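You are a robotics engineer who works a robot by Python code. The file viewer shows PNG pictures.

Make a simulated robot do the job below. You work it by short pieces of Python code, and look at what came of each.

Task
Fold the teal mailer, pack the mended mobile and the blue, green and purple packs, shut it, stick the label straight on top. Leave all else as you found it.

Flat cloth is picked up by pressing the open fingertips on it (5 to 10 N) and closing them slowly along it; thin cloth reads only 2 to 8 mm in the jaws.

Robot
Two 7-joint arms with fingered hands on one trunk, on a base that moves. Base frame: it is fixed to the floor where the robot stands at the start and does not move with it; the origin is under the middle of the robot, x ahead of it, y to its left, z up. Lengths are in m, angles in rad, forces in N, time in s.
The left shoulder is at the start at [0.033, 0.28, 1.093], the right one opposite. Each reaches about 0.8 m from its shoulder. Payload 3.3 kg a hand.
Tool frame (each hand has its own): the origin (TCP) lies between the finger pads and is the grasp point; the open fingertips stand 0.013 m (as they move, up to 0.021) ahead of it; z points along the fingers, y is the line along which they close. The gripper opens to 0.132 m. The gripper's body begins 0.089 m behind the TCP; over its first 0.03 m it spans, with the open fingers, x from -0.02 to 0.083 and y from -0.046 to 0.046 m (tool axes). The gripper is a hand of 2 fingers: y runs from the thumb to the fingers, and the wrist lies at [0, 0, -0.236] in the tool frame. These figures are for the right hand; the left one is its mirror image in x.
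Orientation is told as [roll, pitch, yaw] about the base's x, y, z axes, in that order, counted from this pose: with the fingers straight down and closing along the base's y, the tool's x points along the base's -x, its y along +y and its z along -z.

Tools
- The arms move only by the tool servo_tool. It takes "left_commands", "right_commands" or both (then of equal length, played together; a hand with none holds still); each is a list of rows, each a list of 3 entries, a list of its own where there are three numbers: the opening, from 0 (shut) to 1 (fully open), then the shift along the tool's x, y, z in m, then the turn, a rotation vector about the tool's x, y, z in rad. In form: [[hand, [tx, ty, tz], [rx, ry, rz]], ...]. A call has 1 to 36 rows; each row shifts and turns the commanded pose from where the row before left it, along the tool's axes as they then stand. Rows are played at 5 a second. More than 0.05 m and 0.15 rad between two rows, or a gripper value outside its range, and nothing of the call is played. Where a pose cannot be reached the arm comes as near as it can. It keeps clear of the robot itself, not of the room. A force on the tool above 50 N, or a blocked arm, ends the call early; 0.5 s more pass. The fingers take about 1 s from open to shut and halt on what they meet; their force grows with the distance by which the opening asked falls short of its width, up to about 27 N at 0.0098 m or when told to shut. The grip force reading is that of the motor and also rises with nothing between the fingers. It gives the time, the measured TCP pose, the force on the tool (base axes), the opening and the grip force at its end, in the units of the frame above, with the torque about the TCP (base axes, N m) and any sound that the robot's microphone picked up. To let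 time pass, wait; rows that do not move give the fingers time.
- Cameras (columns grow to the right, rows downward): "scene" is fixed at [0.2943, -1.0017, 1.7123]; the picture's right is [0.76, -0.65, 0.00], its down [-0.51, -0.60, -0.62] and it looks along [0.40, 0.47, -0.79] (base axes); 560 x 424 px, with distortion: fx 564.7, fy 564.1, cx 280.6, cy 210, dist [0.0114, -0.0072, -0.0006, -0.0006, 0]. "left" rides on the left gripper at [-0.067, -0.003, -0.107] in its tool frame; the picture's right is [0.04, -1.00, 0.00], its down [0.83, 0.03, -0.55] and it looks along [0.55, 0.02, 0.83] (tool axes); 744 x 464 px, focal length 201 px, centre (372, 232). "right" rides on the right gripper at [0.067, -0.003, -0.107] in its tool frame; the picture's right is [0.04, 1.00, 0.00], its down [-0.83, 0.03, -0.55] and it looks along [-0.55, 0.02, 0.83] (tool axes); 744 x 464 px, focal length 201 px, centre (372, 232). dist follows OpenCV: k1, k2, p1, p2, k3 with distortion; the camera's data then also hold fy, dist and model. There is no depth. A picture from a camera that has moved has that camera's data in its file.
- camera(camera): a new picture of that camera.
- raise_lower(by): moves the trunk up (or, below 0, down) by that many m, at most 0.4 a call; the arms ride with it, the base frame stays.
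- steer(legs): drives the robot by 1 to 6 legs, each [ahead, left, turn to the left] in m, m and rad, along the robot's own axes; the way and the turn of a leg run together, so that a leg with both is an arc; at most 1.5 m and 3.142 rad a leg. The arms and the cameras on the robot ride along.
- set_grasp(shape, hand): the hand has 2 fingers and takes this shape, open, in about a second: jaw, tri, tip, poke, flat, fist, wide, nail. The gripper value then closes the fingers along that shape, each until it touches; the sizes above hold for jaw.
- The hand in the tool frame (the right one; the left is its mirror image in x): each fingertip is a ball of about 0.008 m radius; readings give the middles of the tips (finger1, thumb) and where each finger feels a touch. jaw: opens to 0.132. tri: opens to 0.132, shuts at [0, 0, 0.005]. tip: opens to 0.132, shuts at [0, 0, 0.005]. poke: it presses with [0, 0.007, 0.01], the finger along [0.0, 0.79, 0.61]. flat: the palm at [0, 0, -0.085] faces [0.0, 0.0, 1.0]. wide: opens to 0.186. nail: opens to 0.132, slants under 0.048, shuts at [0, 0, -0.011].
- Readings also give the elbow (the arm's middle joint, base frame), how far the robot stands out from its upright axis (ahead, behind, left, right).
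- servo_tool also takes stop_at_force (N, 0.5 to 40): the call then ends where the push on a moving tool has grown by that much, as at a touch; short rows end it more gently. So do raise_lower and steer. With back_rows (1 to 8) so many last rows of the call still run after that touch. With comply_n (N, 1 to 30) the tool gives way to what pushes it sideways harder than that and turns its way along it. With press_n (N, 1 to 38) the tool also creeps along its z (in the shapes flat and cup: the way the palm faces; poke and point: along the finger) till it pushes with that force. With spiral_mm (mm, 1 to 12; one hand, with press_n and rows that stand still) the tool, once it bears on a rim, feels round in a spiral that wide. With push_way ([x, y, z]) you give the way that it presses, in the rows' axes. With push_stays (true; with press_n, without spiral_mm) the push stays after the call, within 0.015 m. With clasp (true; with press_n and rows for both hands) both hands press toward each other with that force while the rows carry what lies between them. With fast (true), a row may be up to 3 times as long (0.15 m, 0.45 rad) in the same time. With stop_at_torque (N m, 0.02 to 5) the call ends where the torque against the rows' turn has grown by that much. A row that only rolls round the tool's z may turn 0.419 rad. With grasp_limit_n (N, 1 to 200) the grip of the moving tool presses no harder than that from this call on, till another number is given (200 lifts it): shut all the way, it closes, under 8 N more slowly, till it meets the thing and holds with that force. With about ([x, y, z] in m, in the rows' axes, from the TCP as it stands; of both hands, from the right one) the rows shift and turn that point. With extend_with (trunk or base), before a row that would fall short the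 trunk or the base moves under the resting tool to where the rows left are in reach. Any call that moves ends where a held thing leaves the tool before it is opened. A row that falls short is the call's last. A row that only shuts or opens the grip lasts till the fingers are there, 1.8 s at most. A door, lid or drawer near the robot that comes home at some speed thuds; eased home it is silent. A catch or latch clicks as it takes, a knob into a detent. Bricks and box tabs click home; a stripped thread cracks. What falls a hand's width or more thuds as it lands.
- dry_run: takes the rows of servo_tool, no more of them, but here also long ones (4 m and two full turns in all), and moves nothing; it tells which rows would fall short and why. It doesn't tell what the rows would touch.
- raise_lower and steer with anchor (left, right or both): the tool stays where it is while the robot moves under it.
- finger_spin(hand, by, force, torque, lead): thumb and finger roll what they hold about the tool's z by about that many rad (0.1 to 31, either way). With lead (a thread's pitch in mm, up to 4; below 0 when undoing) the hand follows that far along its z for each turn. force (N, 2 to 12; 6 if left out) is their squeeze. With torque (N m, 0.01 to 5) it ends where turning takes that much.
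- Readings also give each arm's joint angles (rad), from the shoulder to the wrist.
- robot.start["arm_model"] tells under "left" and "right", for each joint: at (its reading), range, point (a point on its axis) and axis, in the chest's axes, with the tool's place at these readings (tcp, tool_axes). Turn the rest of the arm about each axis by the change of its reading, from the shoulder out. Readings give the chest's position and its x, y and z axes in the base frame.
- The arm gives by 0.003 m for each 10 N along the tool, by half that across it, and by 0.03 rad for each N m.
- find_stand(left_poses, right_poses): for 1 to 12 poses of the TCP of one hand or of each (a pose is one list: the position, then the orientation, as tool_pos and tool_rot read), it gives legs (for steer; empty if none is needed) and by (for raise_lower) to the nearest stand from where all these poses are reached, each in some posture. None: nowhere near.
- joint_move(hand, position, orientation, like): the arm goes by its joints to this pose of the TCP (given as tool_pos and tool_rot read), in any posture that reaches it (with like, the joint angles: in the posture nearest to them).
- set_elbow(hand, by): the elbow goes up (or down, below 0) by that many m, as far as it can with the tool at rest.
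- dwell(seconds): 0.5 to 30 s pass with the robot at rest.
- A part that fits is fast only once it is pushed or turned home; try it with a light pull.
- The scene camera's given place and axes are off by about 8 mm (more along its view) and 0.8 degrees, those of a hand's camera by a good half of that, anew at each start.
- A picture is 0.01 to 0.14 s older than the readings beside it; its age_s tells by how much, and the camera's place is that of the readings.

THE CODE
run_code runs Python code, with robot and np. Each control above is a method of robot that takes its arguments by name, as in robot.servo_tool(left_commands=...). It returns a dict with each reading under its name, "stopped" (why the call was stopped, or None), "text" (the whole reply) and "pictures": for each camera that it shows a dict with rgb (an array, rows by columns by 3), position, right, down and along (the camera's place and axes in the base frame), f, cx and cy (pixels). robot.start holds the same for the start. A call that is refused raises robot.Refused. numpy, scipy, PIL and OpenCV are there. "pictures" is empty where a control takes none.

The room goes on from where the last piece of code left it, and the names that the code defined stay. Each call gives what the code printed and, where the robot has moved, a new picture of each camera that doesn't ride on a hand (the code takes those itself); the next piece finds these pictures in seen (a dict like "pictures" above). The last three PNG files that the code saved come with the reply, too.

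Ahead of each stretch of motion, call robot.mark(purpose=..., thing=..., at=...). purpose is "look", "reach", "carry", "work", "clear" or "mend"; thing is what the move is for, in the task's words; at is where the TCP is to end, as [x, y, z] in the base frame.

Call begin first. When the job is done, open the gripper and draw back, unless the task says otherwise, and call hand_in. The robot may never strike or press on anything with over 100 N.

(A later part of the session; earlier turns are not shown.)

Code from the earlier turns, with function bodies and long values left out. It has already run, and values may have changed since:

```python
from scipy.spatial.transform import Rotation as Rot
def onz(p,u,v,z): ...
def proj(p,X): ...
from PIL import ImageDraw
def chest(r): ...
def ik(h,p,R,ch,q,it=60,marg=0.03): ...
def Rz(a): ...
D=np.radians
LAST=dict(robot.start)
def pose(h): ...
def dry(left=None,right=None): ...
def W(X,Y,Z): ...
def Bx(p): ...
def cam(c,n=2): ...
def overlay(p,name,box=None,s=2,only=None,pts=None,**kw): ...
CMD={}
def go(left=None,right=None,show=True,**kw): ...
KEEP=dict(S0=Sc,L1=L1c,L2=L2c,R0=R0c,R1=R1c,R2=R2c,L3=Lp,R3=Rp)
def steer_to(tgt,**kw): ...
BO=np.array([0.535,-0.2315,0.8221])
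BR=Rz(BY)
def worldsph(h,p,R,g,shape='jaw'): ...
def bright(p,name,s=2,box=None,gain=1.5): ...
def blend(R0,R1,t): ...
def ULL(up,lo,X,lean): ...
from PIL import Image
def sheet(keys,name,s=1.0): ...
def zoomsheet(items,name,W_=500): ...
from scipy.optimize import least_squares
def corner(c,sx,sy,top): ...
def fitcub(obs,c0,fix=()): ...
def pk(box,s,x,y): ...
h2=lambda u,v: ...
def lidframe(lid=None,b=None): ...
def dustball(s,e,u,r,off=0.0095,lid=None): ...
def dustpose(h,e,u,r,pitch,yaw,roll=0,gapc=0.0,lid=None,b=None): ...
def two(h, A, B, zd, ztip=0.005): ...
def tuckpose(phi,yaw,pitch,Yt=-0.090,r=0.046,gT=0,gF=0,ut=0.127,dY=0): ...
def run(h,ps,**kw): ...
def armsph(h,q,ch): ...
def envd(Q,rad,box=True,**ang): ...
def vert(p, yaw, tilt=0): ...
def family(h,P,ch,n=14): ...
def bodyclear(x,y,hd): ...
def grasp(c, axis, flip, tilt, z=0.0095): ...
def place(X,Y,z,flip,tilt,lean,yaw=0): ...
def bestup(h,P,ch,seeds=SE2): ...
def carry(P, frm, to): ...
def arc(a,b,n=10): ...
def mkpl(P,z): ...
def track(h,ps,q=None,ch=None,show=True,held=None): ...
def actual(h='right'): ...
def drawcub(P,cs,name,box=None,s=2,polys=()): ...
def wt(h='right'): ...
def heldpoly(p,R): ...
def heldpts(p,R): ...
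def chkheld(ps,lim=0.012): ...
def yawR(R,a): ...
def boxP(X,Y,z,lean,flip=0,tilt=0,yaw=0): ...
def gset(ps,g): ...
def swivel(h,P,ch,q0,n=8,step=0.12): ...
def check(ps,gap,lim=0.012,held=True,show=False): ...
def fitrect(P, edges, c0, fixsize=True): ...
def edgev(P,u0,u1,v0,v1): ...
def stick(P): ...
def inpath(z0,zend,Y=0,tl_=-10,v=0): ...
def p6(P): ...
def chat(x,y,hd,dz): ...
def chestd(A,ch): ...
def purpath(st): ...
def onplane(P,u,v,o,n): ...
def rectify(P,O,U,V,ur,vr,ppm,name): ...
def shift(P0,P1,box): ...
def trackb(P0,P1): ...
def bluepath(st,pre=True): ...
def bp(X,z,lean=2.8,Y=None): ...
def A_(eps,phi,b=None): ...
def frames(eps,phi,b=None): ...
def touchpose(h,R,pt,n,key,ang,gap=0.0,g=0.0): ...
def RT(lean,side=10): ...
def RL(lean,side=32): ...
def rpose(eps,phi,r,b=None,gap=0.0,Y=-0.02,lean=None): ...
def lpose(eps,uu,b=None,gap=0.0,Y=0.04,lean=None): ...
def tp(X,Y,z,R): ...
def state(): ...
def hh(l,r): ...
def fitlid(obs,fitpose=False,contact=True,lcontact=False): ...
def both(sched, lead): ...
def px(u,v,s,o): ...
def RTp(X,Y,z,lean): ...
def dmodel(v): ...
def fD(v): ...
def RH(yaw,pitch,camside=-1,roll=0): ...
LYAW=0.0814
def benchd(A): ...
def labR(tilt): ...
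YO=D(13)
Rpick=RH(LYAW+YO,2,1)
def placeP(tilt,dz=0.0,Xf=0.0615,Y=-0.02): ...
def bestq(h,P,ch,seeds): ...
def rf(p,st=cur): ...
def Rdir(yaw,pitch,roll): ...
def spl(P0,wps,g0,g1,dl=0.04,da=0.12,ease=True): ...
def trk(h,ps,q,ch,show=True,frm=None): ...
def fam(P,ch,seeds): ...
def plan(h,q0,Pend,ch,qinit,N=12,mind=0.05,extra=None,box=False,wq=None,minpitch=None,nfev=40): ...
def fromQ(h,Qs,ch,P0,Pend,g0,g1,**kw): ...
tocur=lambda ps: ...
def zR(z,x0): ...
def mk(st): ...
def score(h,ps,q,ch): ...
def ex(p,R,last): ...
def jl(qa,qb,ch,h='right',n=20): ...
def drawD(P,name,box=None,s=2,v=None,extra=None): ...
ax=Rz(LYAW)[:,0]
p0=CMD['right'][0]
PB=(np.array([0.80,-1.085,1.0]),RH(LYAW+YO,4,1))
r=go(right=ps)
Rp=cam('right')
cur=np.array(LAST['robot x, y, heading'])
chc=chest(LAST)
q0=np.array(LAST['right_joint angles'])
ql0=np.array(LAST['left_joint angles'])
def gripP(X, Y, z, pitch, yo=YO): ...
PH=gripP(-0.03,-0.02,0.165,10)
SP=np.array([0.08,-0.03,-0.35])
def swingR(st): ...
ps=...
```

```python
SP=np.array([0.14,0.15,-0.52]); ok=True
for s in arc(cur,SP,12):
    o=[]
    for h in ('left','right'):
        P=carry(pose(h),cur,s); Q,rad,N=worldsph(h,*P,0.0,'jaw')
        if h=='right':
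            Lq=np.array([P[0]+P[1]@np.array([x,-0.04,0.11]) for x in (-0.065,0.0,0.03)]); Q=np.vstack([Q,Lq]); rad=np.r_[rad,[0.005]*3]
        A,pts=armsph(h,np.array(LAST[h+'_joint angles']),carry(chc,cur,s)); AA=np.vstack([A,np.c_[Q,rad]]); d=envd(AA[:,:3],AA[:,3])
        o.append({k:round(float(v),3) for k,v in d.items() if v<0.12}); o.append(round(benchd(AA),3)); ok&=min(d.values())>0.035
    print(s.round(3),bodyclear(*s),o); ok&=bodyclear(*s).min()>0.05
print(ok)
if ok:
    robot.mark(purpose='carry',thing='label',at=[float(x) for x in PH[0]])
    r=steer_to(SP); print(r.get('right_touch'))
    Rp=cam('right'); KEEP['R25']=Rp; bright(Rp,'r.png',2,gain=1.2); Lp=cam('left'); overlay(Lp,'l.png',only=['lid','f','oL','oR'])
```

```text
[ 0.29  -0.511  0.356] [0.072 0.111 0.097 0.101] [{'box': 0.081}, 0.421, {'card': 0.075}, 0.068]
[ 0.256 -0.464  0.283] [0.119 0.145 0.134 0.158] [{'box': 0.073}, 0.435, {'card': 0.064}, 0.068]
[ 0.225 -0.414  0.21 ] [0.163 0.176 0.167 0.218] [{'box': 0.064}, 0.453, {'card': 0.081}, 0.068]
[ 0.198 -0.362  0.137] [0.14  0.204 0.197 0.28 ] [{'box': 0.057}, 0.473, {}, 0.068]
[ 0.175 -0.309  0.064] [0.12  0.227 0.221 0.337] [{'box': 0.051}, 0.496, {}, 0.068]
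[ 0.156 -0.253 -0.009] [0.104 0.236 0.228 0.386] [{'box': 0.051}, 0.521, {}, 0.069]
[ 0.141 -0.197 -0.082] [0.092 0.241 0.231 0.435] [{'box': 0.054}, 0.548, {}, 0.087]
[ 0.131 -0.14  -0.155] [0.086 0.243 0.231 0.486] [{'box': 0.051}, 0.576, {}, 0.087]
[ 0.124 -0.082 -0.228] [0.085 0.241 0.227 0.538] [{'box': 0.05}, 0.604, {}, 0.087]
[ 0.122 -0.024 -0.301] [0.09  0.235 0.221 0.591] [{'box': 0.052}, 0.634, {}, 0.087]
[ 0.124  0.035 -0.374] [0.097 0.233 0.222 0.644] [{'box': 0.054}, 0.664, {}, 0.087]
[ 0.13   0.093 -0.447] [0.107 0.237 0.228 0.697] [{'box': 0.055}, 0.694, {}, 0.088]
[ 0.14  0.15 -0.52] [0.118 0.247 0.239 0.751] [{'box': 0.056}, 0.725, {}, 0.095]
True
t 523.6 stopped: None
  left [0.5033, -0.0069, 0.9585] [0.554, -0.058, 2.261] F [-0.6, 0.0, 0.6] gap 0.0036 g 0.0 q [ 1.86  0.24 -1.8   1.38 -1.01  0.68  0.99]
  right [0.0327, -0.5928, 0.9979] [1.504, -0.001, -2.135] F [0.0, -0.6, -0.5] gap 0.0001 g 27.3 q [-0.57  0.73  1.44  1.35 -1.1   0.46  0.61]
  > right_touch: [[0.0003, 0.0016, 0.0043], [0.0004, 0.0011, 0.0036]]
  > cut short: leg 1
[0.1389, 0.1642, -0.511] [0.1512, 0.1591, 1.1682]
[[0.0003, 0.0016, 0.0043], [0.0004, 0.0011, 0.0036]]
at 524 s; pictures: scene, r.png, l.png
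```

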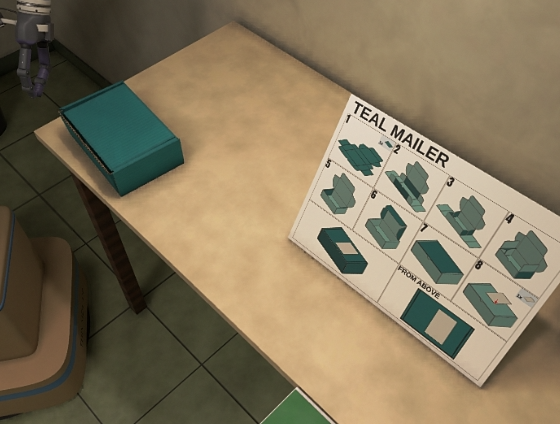

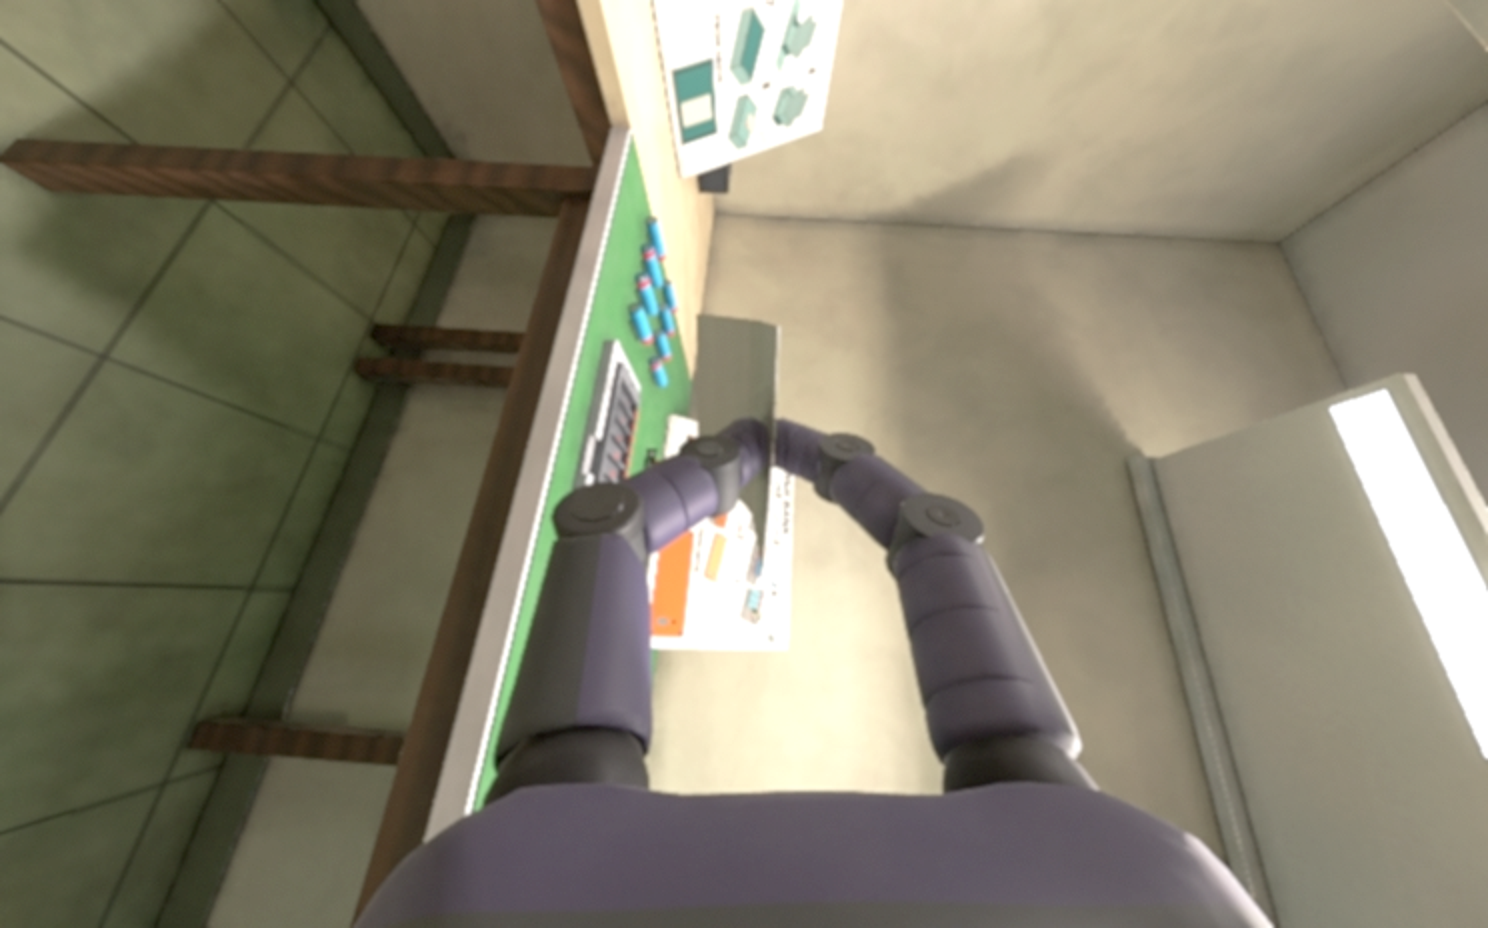

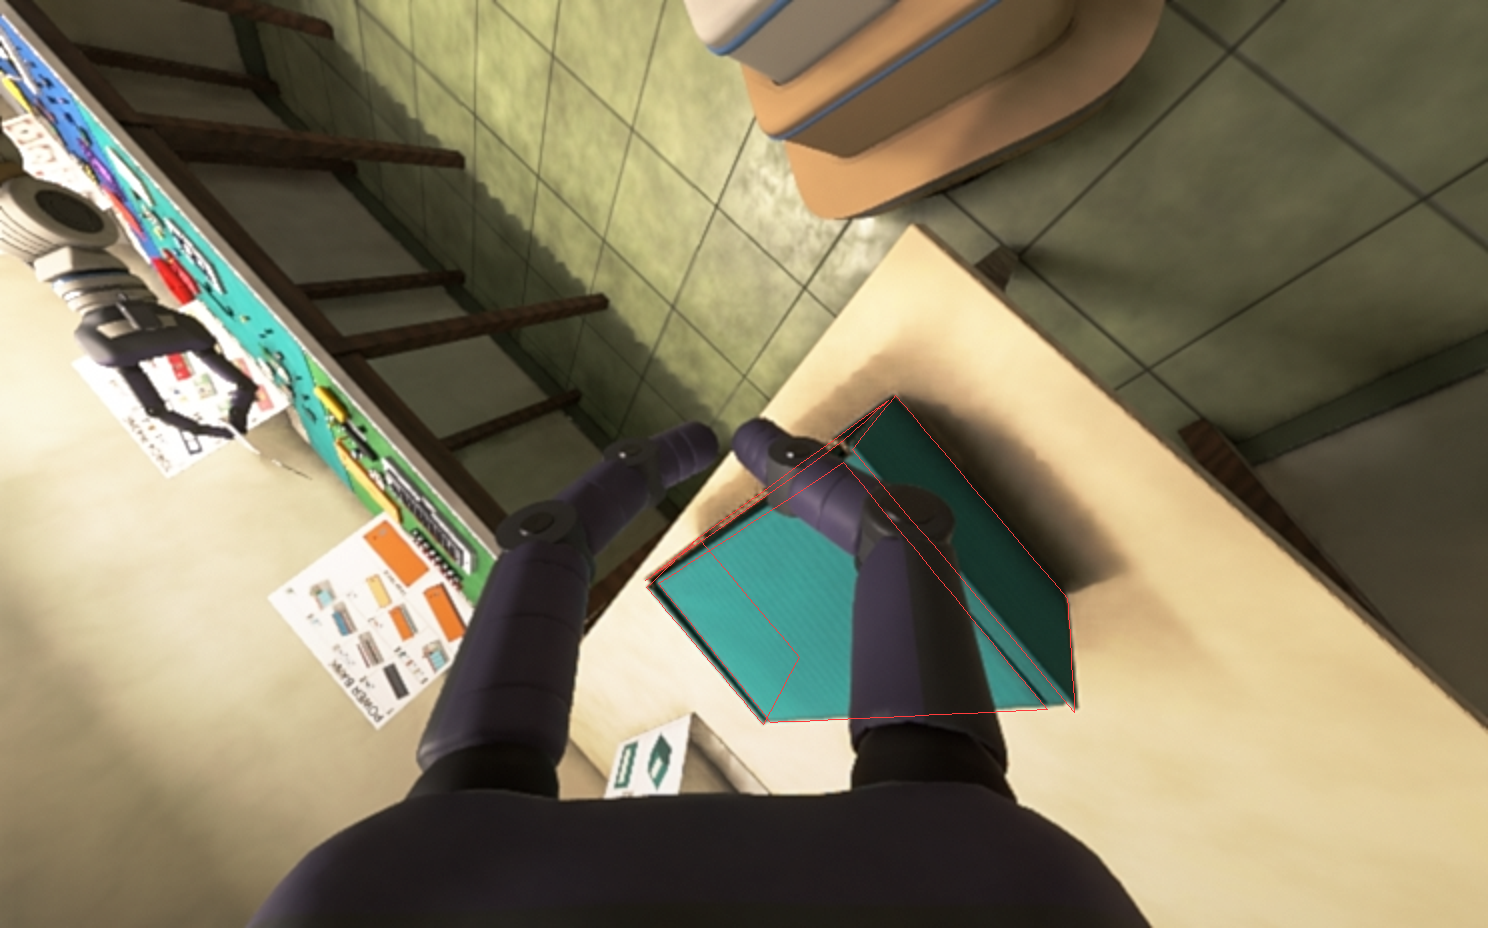

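```python
print(r['text'][-900:])
KEEP['L9']=Lp
cur=np.array(LAST['robot x, y, heading']); chc=chest(LAST); q0=np.array(LAST['right_joint angles']); ql0=np.array(LAST['left_joint angles'])
PH=gripP(-0.030,-0.02,0.16,10)
SW=swingR(cur); print(len(SW)); q=trk('right',SW,q0,chc)
PLw=(W(0.065,0.075,0.165),RL(10,32))
LW_=spl(CMD['left'],[(W(-0.02,0.11,0.165),blend(CMD['left'][1],PLw[1],0.5)),PLw],0.03,0.03,dl=0.013,da=0.05); print(len(LW_))
ql=trk('left',LW_[2::3],ql0,chc)
LWp=LW_+[LW_[-1]]*(len(SW)-len(LW_)); print(min(hh(l,q_) for l,q_ in zip(LWp,SW)))
d=dry(LW_,SW)
```

```text
0.0003, 0.0096, 0.0046], [0.0003, -0.0093, 0.0052]]
left_joint angles: [1.862, 0.241, -1.805, 1.384, -1.007, 0.682, 0.991]
left_elbow: [0.571, 0.2981, 1.2352]
right_tool_pos: [0.0327, -0.5928, 0.9979]
right_tool_rot: [1.504, -0.001, -2.135]
right_force: [0.0, -0.6, -0.5]
right_torque: [0.01, 0.0, 0.0]
right_finger_gap: 0.0001
right_grasp_force: 27.3
right_shape: wide
right_fingertips: [[0.0008, 0.0059, 0.0041], [0.0004, -0.0043, 0.0031]]
right_touch: [[0.0003, 0.0016, 0.0043], [0.0004, 0.0011, 0.0036]]
right_joint angles: [-0.574, 0.728, 1.438, 1.354, -1.1, 0.464, 0.614]
right_elbow: [-0.1702, -0.2226, 1.0038]
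trunk travel left (down, up): [-0.45, 0.311]
robot x, y, heading: [0.1389, 0.1642, -0.511]
stands out: [0.505, 0.31, 0.388, 0.756]
chest position: [0.1512, 0.1591, 1.1682]
chest axes: [[0.8711, -0.4898, -0.0357], [0.4902, 0.8716, 0.0027], [0.0298, -0.0198, 0.9994]]
cut short: leg 1
20
0 [ 0.046 -0.587  1.   ] e0.000 el [-0.17 -0.22  1.  ] [-0.55  0.72  1.41  1.4  -1.1   0.43  0.63] sh0.44 arm 0.256 hand 0.207 chest 0.266
1 [ 0.075 -0.576  0.999] e0.000 el [-0.16 -0.22  0.99] [-0.49  0.68  1.37  1.49 -1.09  0.37  0.67] sh0.43 arm 0.261 hand 0.215 chest 0.258
2 [ 0.113 -0.562  0.998] e0.000 el [-0.15 -0.22  0.97] [-0.43  0.65  1.31  1.61 -1.08  0.3   0.71] sh0.41 arm 0.269 hand 0.227 chest 0.248
3 [ 0.151 -0.547  0.997] e0.000 el [-0.13 -0.22  0.96] [-0.37  0.62  1.23  1.7  -1.07  0.23  0.75] sh0.39 arm 0.277 hand 0.239 chest 0.240
4 [ 0.188 -0.531  0.997] e0.000 el [-0.12 -0.22  0.95] [-0.31  0.6   1.15  1.78 -1.05  0.16  0.78] sh0.38 arm 0.286 hand 0.252 chest 0.232
5 [ 0.224 -0.515  0.996] e0.000 el [-0.1  -0.22  0.94] [-0.25  0.58  1.06  1.85 -1.04  0.09  0.8 ] sh0.37 arm 0.295 hand 0.267 chest 0.225
6 [ 0.259 -0.497  0.995] e0.000 el [-0.09 -0.23  0.94] [-0.19  0.56  0.97  1.9  -1.02  0.03  0.82] sh0.36 arm 0.305 hand 0.282 chest 0.218
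7 [ 0.293 -0.478  0.994] e0.000 el [-0.07 -0.23  0.93] [-0.14  0.55  0.87  1.94 -1.   -0.04  0.83] sh0.35 arm 0.317 hand 0.269 chest 0.211
8 [ 0.325 -0.457  0.993] e0.000 el [-0.06 -0.23  0.93] [-0.08  0.53  0.77  1.98 -0.99 -0.1   0.83] sh0.35 arm 0.330 hand 0.242 chest 0.202
9 [ 0.356 -0.434  0.992] e0.000 el [-0.04 -0.23  0.92] [-0.02  0.51  0.68  2.   -0.98 -0.16  0.83] sh0.34 arm 0.331 hand 0.218 chest 0.193
10 [ 0.385 -0.409  0.991] e0.000 el [-0.02 -0.23  0.92] [ 0.03  0.48  0.58  2.02 -0.97 -0.22  0.83] sh0.34 arm 0.306 hand 0.197 chest 0.183
11 [ 0.412 -0.382  0.99 ] e0.000 el [-0.01 -0.23  0.91] [ 0.08  0.44  0.49  2.04 -0.96 -0.28  0.82] sh0.33 arm 0.281 hand 0.179 chest 0.171
12 [ 0.438 -0.352  0.989] e0.000 el [ 0.01 -0.22  0.91] [ 0.13  0.4   0.4   2.05 -0.95 -0.34  0.8 ] sh0.33 arm 0.253 hand 0.158 chest 0.158
13 [ 0.462 -0.322  0.988] e0.000 el [ 0.03 -0.22  0.9 ] [ 0.17  0.36  0.32  2.06 -0.95 -0.39  0.79] sh0.33 arm 0.226 hand 0.125 chest 0.143
14 [ 0.485 -0.289  0.987] e0.000 el [ 0.05 -0.21  0.9 ] [ 0.21  0.3   0.23  2.05 -0.94 -0.45  0.76] sh0.33 arm 0.201 hand 0.096 chest 0.126
15 [ 0.506 -0.256  0.986] e0.000 el [ 0.07 -0.2   0.9 ] [ 0.24  0.25  0.15  2.04 -0.92 -0.5   0.73] sh0.33 arm 0.178 hand 0.073 chest 0.108
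16 [ 0.527 -0.222  0.985] e0.000 el [ 0.09 -0.19  0.9 ] [ 0.28  0.18  0.07  2.02 -0.9  -0.55  0.68] sh0.34 arm 0.158 hand 0.062 chest 0.090
17 [ 0.548 -0.187  0.984] e0.000 el [ 0.1  -0.17  0.9 ] [ 0.31  0.12 -0.    1.98 -0.87 -0.59  0.63] sh0.35 arm 0.141 hand 0.052 chest 0.071
18 [ 0.563 -0.16   0.983] e0.000 el [ 0.12 -0.16  0.9 ] [ 0.33  0.06 -0.06  1.95 -0.85 -0.62  0.58] sh0.36 arm 0.130 hand 0.049 chest 0.057
19 [ 0.57  -0.148  0.983] e0.000 el [ 0.12 -0.16  0.9 ] [ 0.34  0.04 -0.08  1.93 -0.83 -0.63  0.56] sh0.36 arm 0.124 hand 0.048 chest 0.050
20
0 [ 0.524 -0.007  0.966] e0.000 el [0.57 0.31 1.24] [ 1.87  0.28 -1.79  1.39 -1.01  0.63  1.04] sh0.45 arm 0.186 hand 0.056 chest 0.184
1 [ 0.552 -0.01   0.977] e0.000 el [0.58 0.32 1.24] [ 1.88  0.33 -1.76  1.41 -1.01  0.54  1.14] sh0.44 arm 0.200 hand 0.067 chest 0.191
2 [ 0.579 -0.015  0.985] e0.000 el [0.58 0.33 1.24] [ 1.89  0.35 -1.74  1.42 -1.01  0.45  1.23] sh0.44 arm 0.210 hand 0.075 chest 0.195
3 [ 0.607 -0.024  0.989] e0.000 el [0.58 0.33 1.24] [ 1.89  0.35 -1.73  1.4  -1.    0.35  1.32] sh0.45 arm 0.212 hand 0.079 chest 0.196
4 [ 0.635 -0.036  0.99 ] e0.000 el [0.58 0.32 1.24] [ 1.88  0.33 -1.73  1.36 -0.99  0.25  1.4 ] sh0.45 arm 0.209 hand 0.081 chest 0.192
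5 [ 0.662 -0.05   0.988] e0.000 el [0.57 0.31 1.24] [ 1.87  0.29 -1.74  1.29 -0.97  0.15  1.48] sh0.46 arm 0.202 hand 0.078 chest 0.186
(0.104, 'Fmid', 'Ftip')
DRY 20 every row is in reach
left fingertips at the last pose, as now bent (base frame): [[0.672, -0.066, 0.988], [0.674, -0.049, 0.978]]
right fingertips at the last pose, as now bent (base frame): [[0.575, -0.147, 0.987], [0.573, -0.147, 0.976]]
at 524 s; pictures: scene
```

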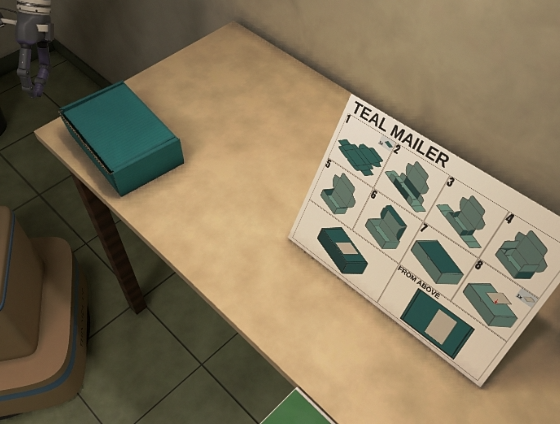

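```python
PH=gripP(-0.030,-0.02,0.163,10); SW=swingR(cur)
robot.mark(purpose='carry',thing='label',at=[float(x) for x in gripP(-0.036,-0.02,0.115,12)[0]])
r=go(LW_,SW); print(r.get('right_touch'))
Lp=cam('left'); Rp=cam('right'); Sp=cam('scene'); KEEP['L10']=Lp; KEEP['R26']=Rp; KEEP['S10']=Sp
overlay(Lp,'l.png',only=['lid','f','oL','oR']); overlay(Rp,'r.png',only=['lid','f','oL','oR']); overlay(Sp,'s.png',(40,30,200,210),7,only=['lid','f','oL','oR'])
```

```text
t 528.9 stopped: None
  left [0.6726, -0.055, 0.9862] [0.556, 0.204, 3.106] F [-0.5, -0.5, -0.1] gap 0.0036 g 0.2 q [ 1.85  0.27 -1.71  1.28 -1.    0.09  1.51]
  right [0.5692, -0.1479, 0.9848] [1.401, 0.036, -1.381] F [-0.8, -0.8, 0.6] gap 0.0001 g 27.1 q [ 0.33  0.04 -0.08  1.95 -0.85 -0.64  0.58]
  > right_touch: [[0.0003, 0.0004, 0.0048], [0.0, 0.0004, 0.0033]]
  > left joints allow a turn about the tool's z of: [5.061, -1.745]
  > right joints allow a turn about the tool's z of: [1.222, -4.014]
  err left [ 0.0004  0.0007 -0.0009] 0.002 tips [array([0.0649, 0.0651, 0.1652]), array([0.0676, 0.0809, 0.155 ])]
  err right [-0.0006 -0.     -0.001 ] 0.005 tips [array([-0.0297, -0.0192,  0.1678]), array([-0.0326, -0.0206,  0.1585])]
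[[0.0003, 0.0004, 0.0048], [0.0, 0.0004, 0.0033]]
at 529 s; pictures: scene, l.png, r.png, s.png
```

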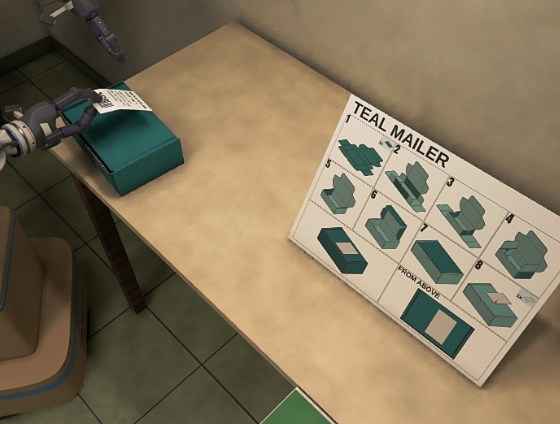

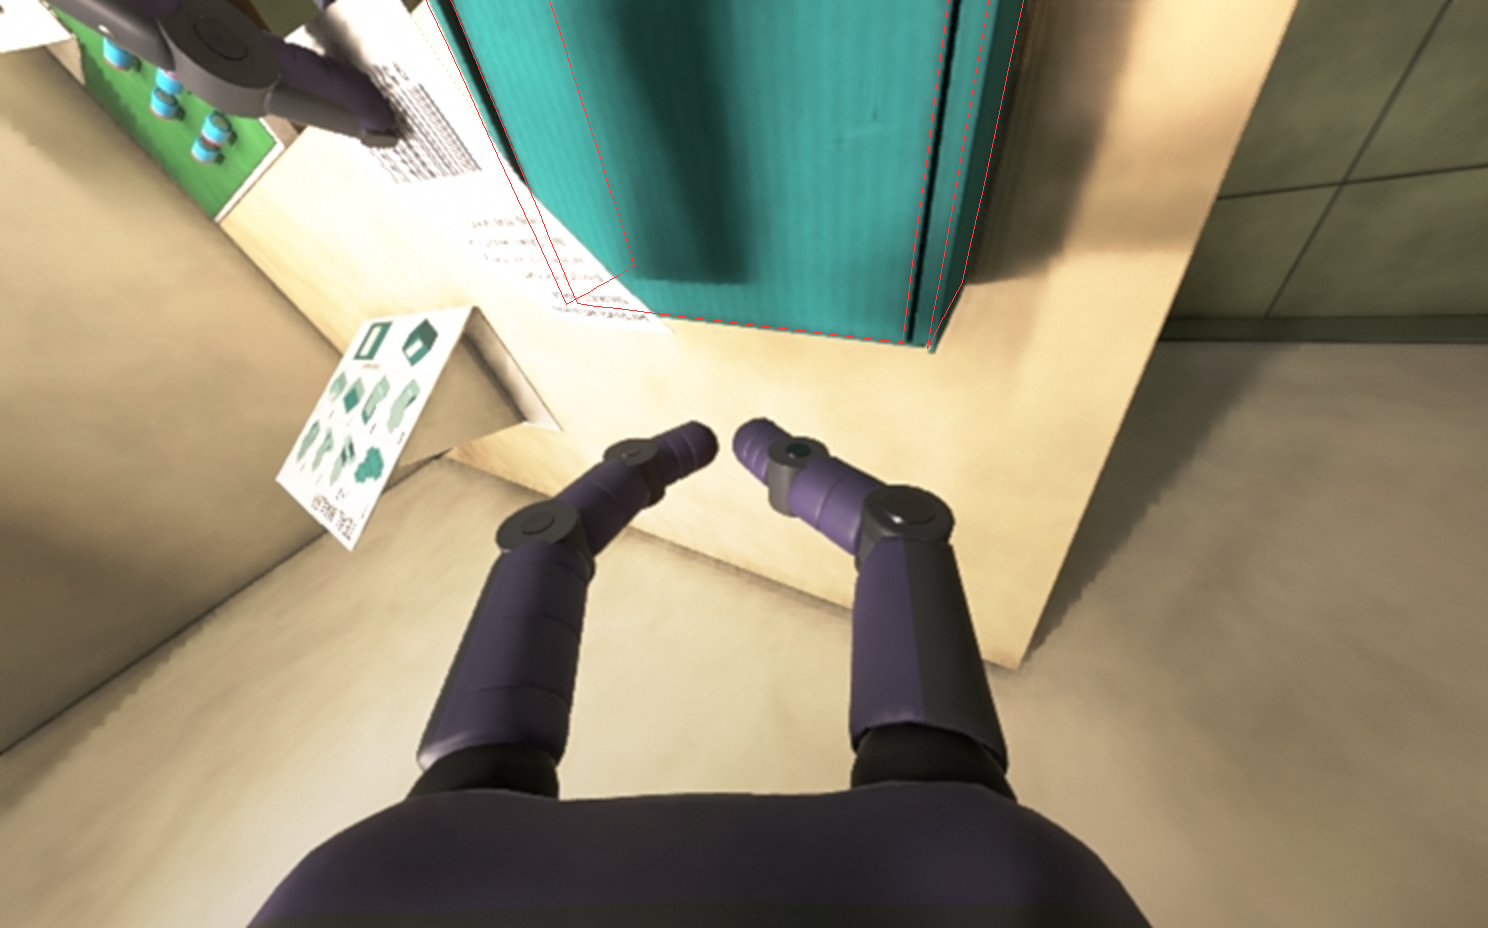

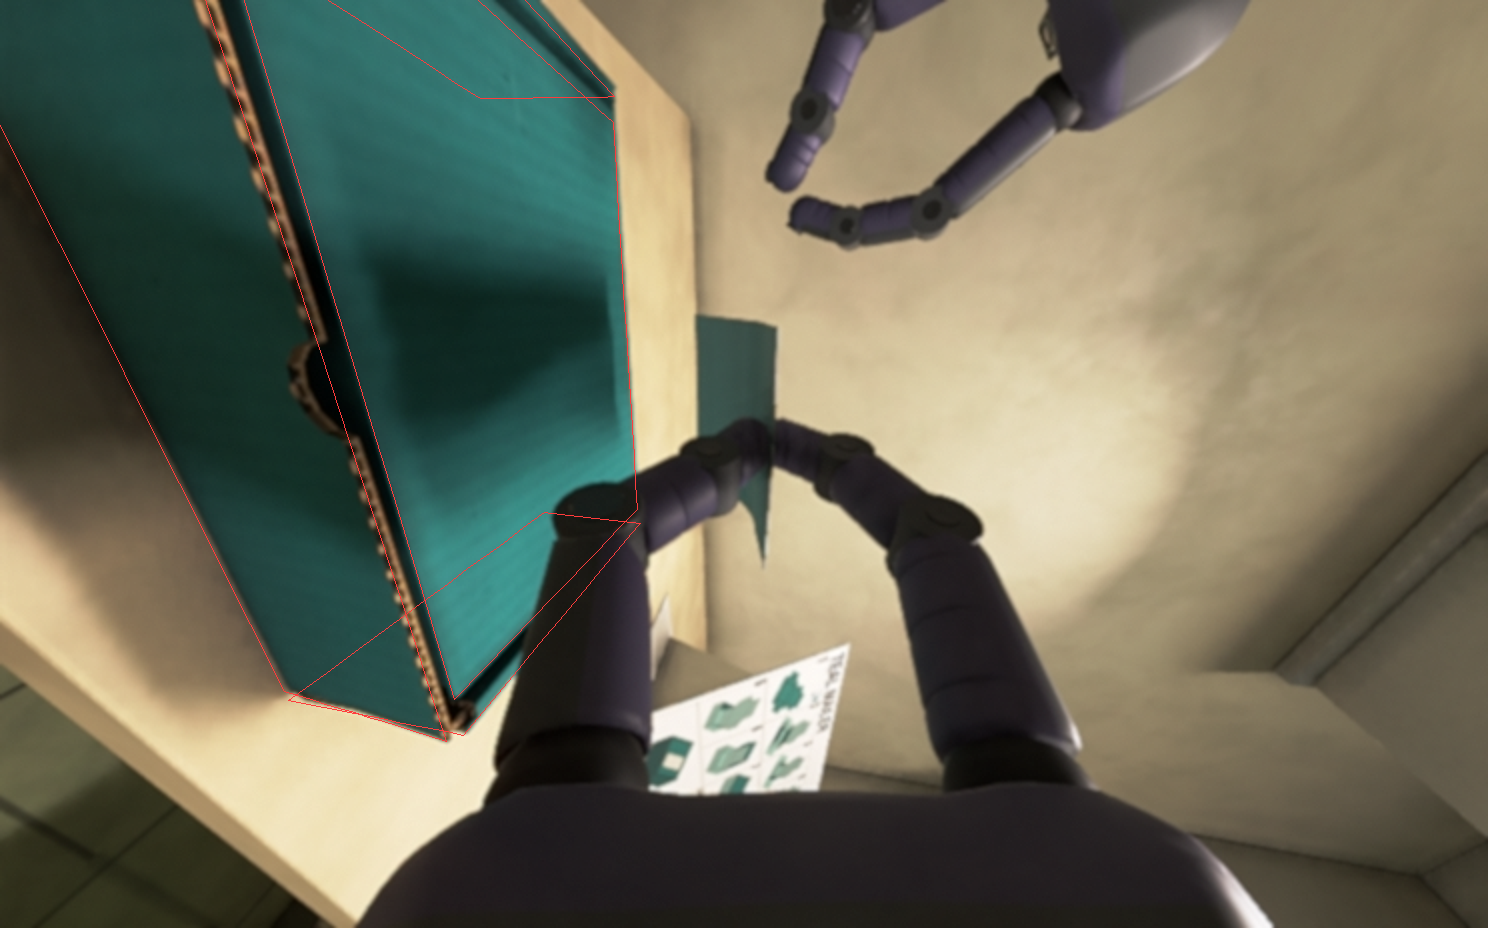

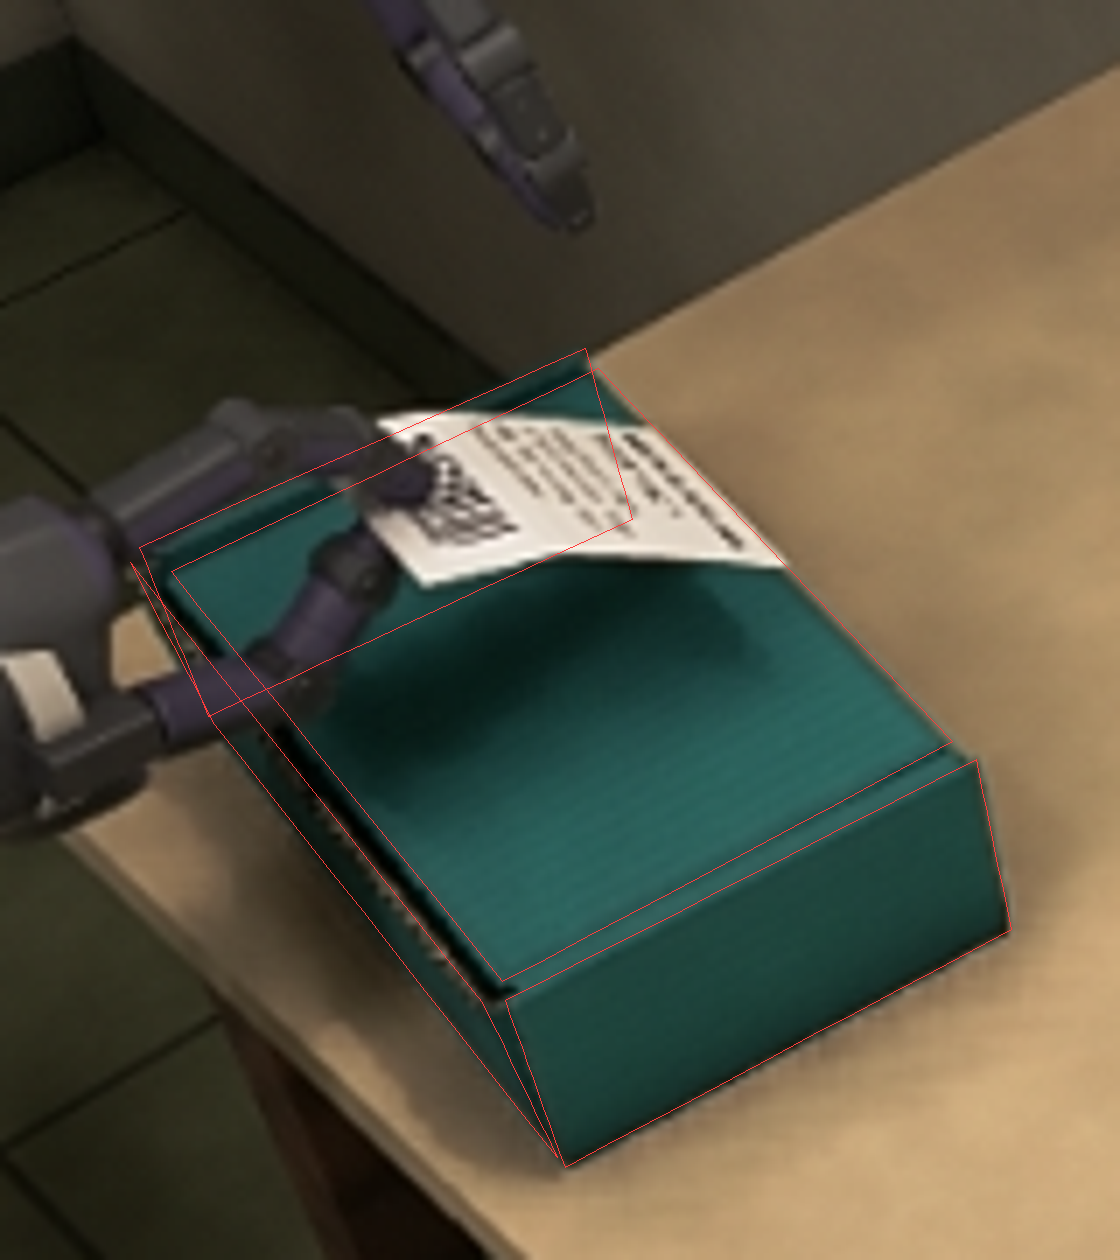

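```python
Lp=cam('left',4); Rp=cam('right',4); Sp=cam('scene',4)
def zoom(P,box,s,name,gam=1.0,gain=1.0):
    a=(255*np.clip(P['rgb']/255*gain,0,1)**gam).astype(np.uint8); im=Image.fromarray(a).crop(box); im.resize((im.width*s,im.height*s),Image.BICUBIC).save(name)
zoom(Sp,(85,80,160,122),18,'s.png'); zoom(Lp,(130,0,360,180),6,'l.png',gam=3.0); zoom(Rp,(330,145,410,295),9,'r.png',gam=0.8,gain=1.3)
```

```text
at 529 s; pictures: s.png, l.png, r.png
```

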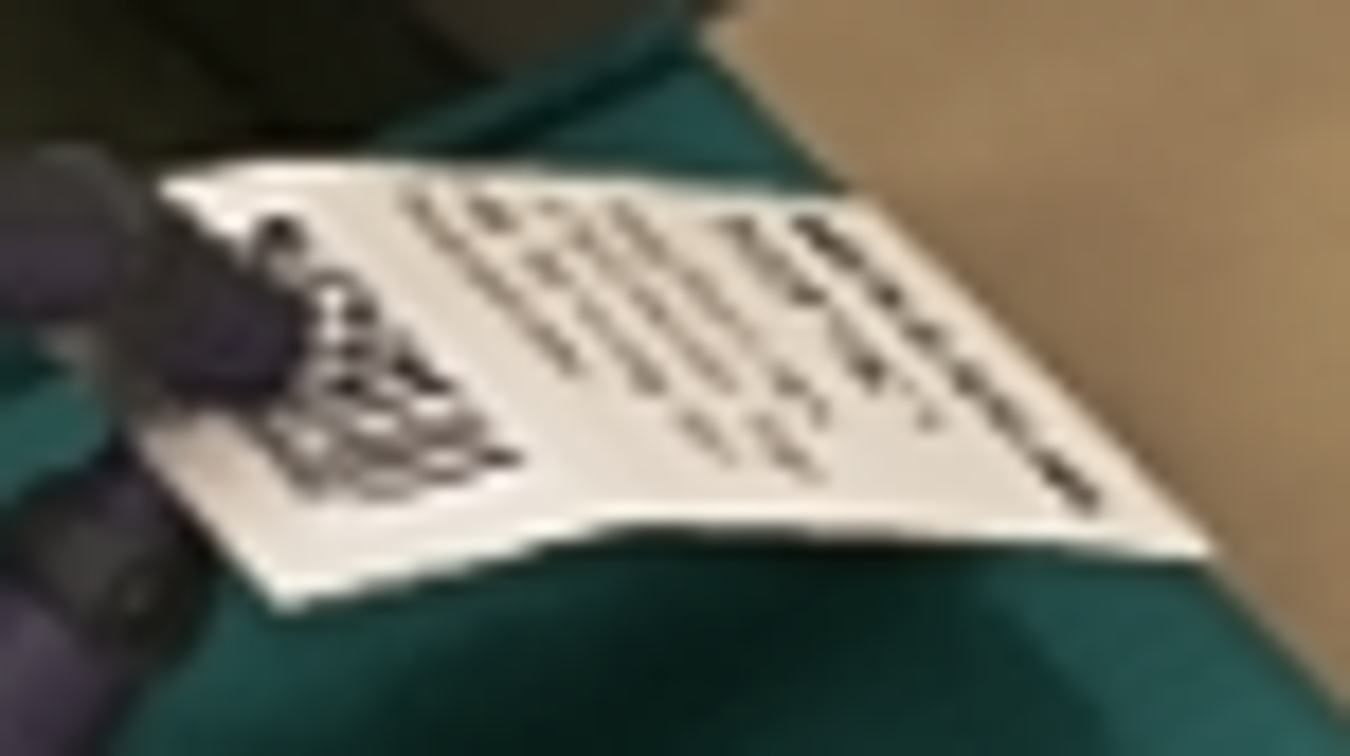

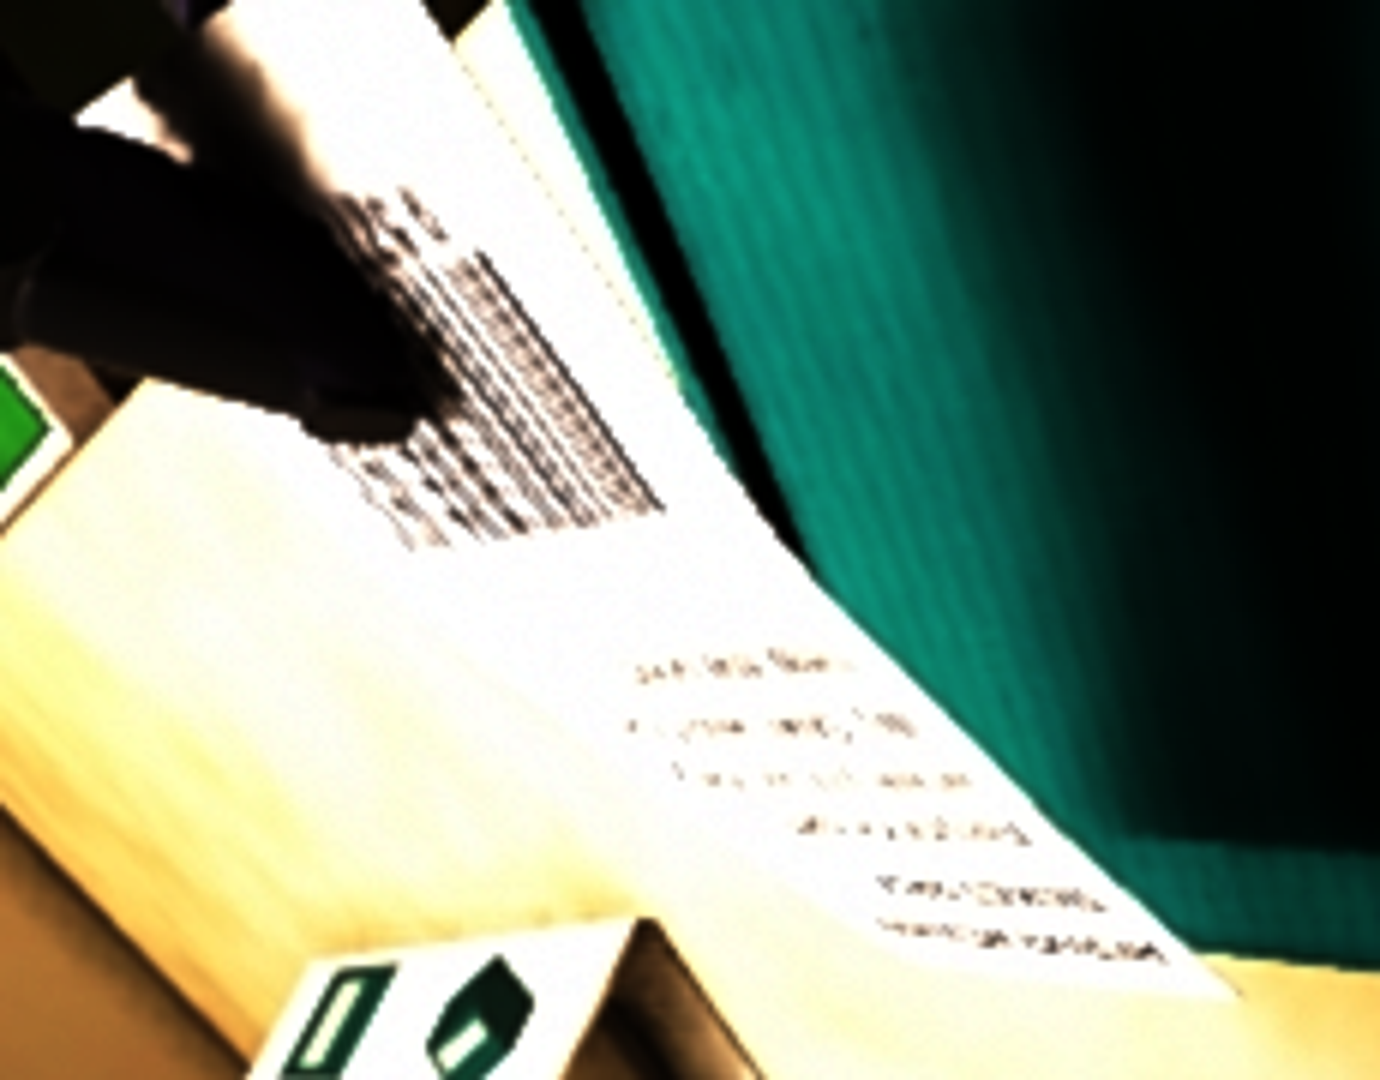

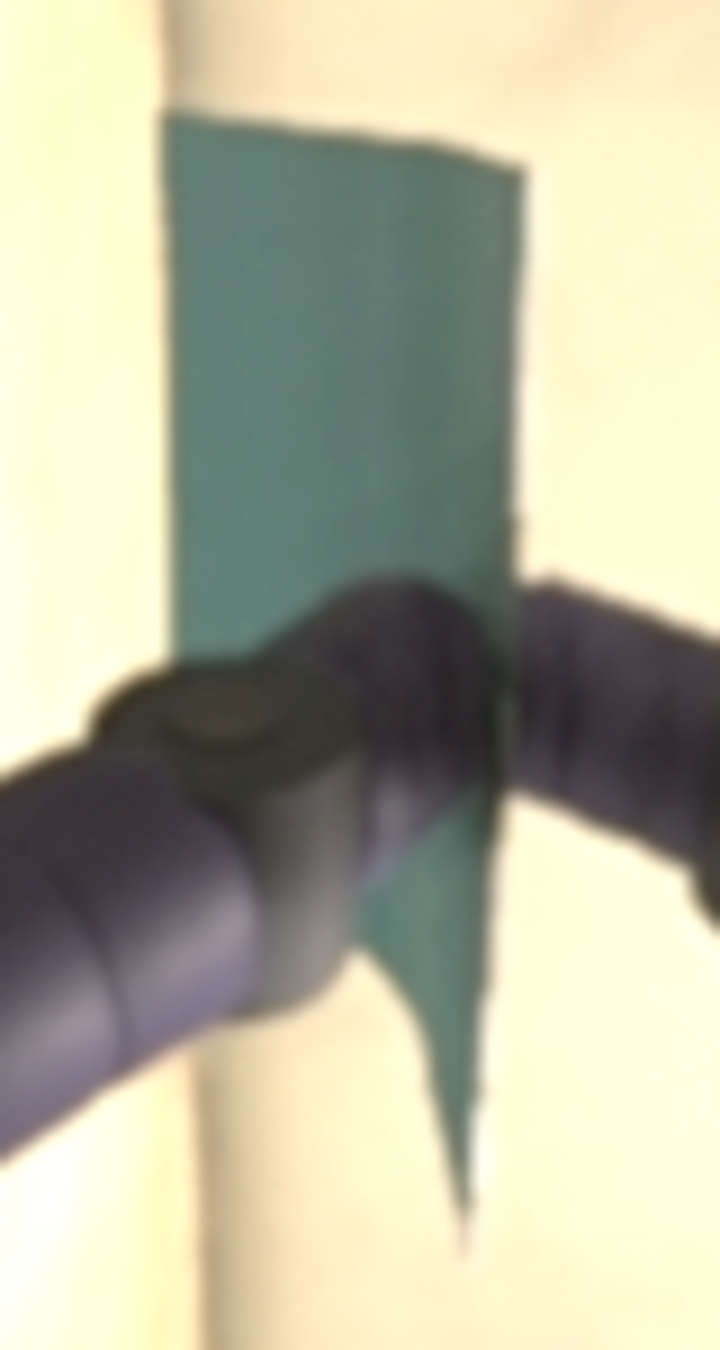

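```python
from scipy.ndimage import map_coordinates
def labpts(v):
    X,Y,z,ps,ro,a1,a2,a3,l1,l2,l3,w=v; R=Rz(D(ps))@Rot.from_euler('x',D(ro)).as_matrix(); c=np.zeros(3); C=[c]
    for a,l in ((a1,l1),(a2,l2),(a3,l3)): c=c+l*np.array([np.cos(D(a)),0,-np.sin(D(a))]); C.append(c)
    C=np.array(C); return np.array([X,Y,z])+(C+[0,w/2,0])@R.T, np.array([X,Y,z])+(C-[0,w/2,0])@R.T
def polyd(uv,pts):
    best=None
    for a,b in zip(pts,pts[1:]):
        e=b-a; t=np.clip((uv-a)@e/(e@e),0,1); dd=uv-a-t*e; s=np.linalg.norm(dd)*np.sign(e[0]*dd[1]-e[1]*dd[0]+1e-12)
        if best is None or abs(s)<abs(best): best=s
    return best
def fitlab(obs,v0,fixlen=False,pr=True,camoff=1.0):
    cams=[]; 
    for o in obs:
        if not any(o[0] is c for c in cams): cams.append(o[0])
    def f(x):
        v=x[:12]; Lf,Rt=labpts(v); r=[]
        UV=[(proj(c,BO+Lf@BR.T)+x[12+2*i:14+2*i],proj(c,BO+Rt@BR.T)+x[12+2*i:14+2*i]) for i,c in enumerate(cams)]
        for p,k,u,v_ in obs:
            l,rr=UV[[p is c for c in cams].index(True)]; uv=np.array([u,v_])
            if k in ('nl','nr','fl','fr'): r+=list({'nl':l[0],'nr':rr[0],'fl':l[3],'fr':rr[3]}[k]-uv)
            else: r.append(polyd(uv,{'L':l,'R':rr,'N':np.array([l[0],rr[0]]),'F':np.array([l[3],rr[3]])}[k]))
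        r+=list(x[12:]*0.5/camoff); r+=list((v[8:]-np.array(v0[8:]))*(5000 if fixlen else 100))
        return np.array(r)
    s=least_squares(f,np.r_[v0,np.zeros(2*len(cams))],x_scale=np.r_[[.005]*3,[2]*5,[.005]*4,[1]*2*len(cams)],loss='soft_l1')
    v=s.x[:12]; Lf,Rt=labpts(v)
    if pr: print(dict(zip('X Y z yaw roll a1 a2 a3 l1 l2 l3 w'.split(),v.round(4).tolist())),'off',s.x[12:].round(1),'\nres',s.fun.round(1),'\nfar',Lf[3].round(4),Rt[3].round(4),'near',Lf[0].round(4),Rt[0].round(4))
    return v
def O(P,s,o,L): return [(P,k,*px(u,v,s,o)) for k,u,v in L]
obsL=O(Sp,18,(85,80),[('nr',285,612),('R',600,530),('R',820,535),('R',1000,548),('R',440,575),('fr',1225,562),('fl',862,200),('L',700,183),('L',520,168),('L',300,158),('L',190,175),('N',130,440),('N',200,525),('F',1050,385)])
obsL+=O(Lp,6,(130,0),[('L',420,0),('L',455,45),('L',690,405),('L',810,575),('L',950,710),('L',1060,825),('L',1185,945),('fl',1243,996),('N',75,120),('N',130,82),('N',235,0)])
obsL+=O(Rp,9,(330,145),[('fl',162,113),('nl',527,168),('L',440,146),('L',300,130),('F',175,640),('nr',466,1255),('N',515,500),('N',492,950),('R',425,1040),('R',360,950)])
LV=fitlab(obsL,[-0.046,-0.02,0.166,0,0,12,35,42,0.04,0.04,0.04,0.078])
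def drawL(P,v,name,box,s):
    im=Image.fromarray(P['rgb']).crop(box); im=im.resize((im.width*s,im.height*s),Image.BICUBIC); d=ImageDraw.Draw(im); Lf,Rt=labpts(v)
    for a in [np.vstack([Lf,Rt[::-1],Lf[:1]])]+[np.array([Lf[i],Rt[i]]) for i in (1,2)]:
        d.line([tuple(x) for x in (proj(P,BO+a@BR.T)-box[:2]+.5)*s],fill=(255,0,0))
    im.save(name)
drawL(Sp,LV,'s.png',(85,80,160,122),18); drawL(Lp,LV,'l.png',(130,0,360,180),6)
def edgefit(P,A,B,sign,n=25,half=4,t0=0.1,t1=0.9,ch=None):
    g=P['rgb'].astype(float); g=g.mean(2) if ch is None else g@np.array(ch); out=[]
    for t in np.linspace(t0,t1,n):
        uv=proj(P,A+(B-A)*t)[0]; e=proj(P,A+(B-A)*(t+0.01))[0]-uv; e/=np.linalg.norm(e); nn=np.array([-e[1],e[0]]); ss=np.arange(-half,half+.01,0.1)
        pr=map_coordinates(g,[uv[1]+ss*nn[1],uv[0]+ss*nn[0]],order=3,mode='nearest'); gr=np.gradient(pr); gr=np.abs(gr) if sign==0 else gr*sign; k=gr.argmax(); out.append(uv+ss[k]*nn)
    return np.array(out)
def lineB(P,uvs,z):
    Q=np.array([Bx(onz(P,u,v,BO[2]+z)) for u,v in uvs]); c=Q.mean(0)
    for it in range(3):
        u_,s_,vt=np.linalg.svd(Q-c); dd=(Q-c)@vt[1]; k=np.abs(dd)<max(2.5*np.median(np.abs(dd)),2e-4); Q=Q[k]; c=Q.mean(0)
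    ang=(np.degrees(np.arctan2(vt[0][1],vt[0][0]))+45)%90-45; return c.round(4),round(float(ang),2),len(Q)
S3=KEEP['Sc3']
print('scene back',lineB(S3,edgefit(S3,W(0.074,-0.1,0.072),W(0.074,0.1,0.072),0,ch=[1,0,0]),0.072))
print('scene right bottom',lineB(S3,edgefit(S3,W(-0.07,-0.118,0),W(0.07,-0.118,0),0,ch=[1,0,0]),0.0))
print('left back',lineB(Lp,edgefit(Lp,W(0.074,-0.03,0.072),W(0.074,0.1,0.072),0,ch=[1,0,0]),0.072))
print('left Lc2 back',lineB(KEEP['Lc2'],edgefit(KEEP['Lc2'],W(0.074,-0.02,0.072),W(0.074,0.085,0.072),0,ch=[1,0,0]),0.072))
print('right back',lineB(Rp,edgefit(Rp,W(0.074,-0.06,0.072),W(0.074,0.1,0.072),0,ch=[1,0,0]),0.072))
print('right front bottom',lineB(KEEP['Rc2'],edgefit(KEEP['Rc2'],W(-0.076,-0.11,0),W(-0.076,0.11,0),0,ch=[1,0,0]),0.0))
print('left side gap',lineB(Lp,edgefit(Lp,W(-0.02,0.105,0.071),W(0.07,0.105,0.071),0,ch=[0,1,0]),0.071))
```

```text
{'X': -0.042, 'Y': -0.0197, 'z': 0.1654, 'yaw': 0.7979, 'roll': -0.4758, 'a1': 14.5085, 'a2': 31.1853, 'a3': 33.7831, 'l1': 0.0377, 'l2': 0.038, 'l3': 0.0371, 'w': 0.0765} off [-0.6  1.7  0.  -0.4  1.4  0.6] 
res [ 0.  -0.3 -0.   0.1  0.3  0.3 -0.4 -0.1  0.3  0.5 -0.4 -0.3 -0.   0.   0.2  0.5 -0.3 -0.  -0.7 -0.1  0.3 -0.4  0.1  0.5  0.4  0.1 -0.2 -0.4  0.4  0.7  0.2
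 -0.1 -0.1 -0.3 -0.2  0.2  0.4  0.4 -0.7 -0.7  0.4 -0.1 -0.3  0.8  0.  -0.2  0.7  0.3 -0.2 -0.2 -0.3 -0.1] 
far [0.0573 0.0196 0.1153] [ 0.0583 -0.0569  0.1159] near [-0.0425  0.0186  0.165 ] [-0.0415 -0.0579  0.1657]
scene back (array([0.0717, 0.0048, 0.072 ]), 0.39, 22)
scene right bottom (array([-0.0037, -0.1179, -0.    ]), 0.35, 19)
left back (array([0.0748, 0.0348, 0.072 ]), 0.3, 25)
left Lc2 back (array([0.0706, 0.0338, 0.072 ]), 0.15, 25)
right back (array([0.0725, 0.0298, 0.072 ]), -0.05, 14)
right front bottom (array([-0.0755, -0.0134,  0.    ]), 0.52, 17)
left side gap (array([0.0252, 0.1068, 0.071 ]), 0.04, 25)
at 529 s; pictures: s.png, l.png
```

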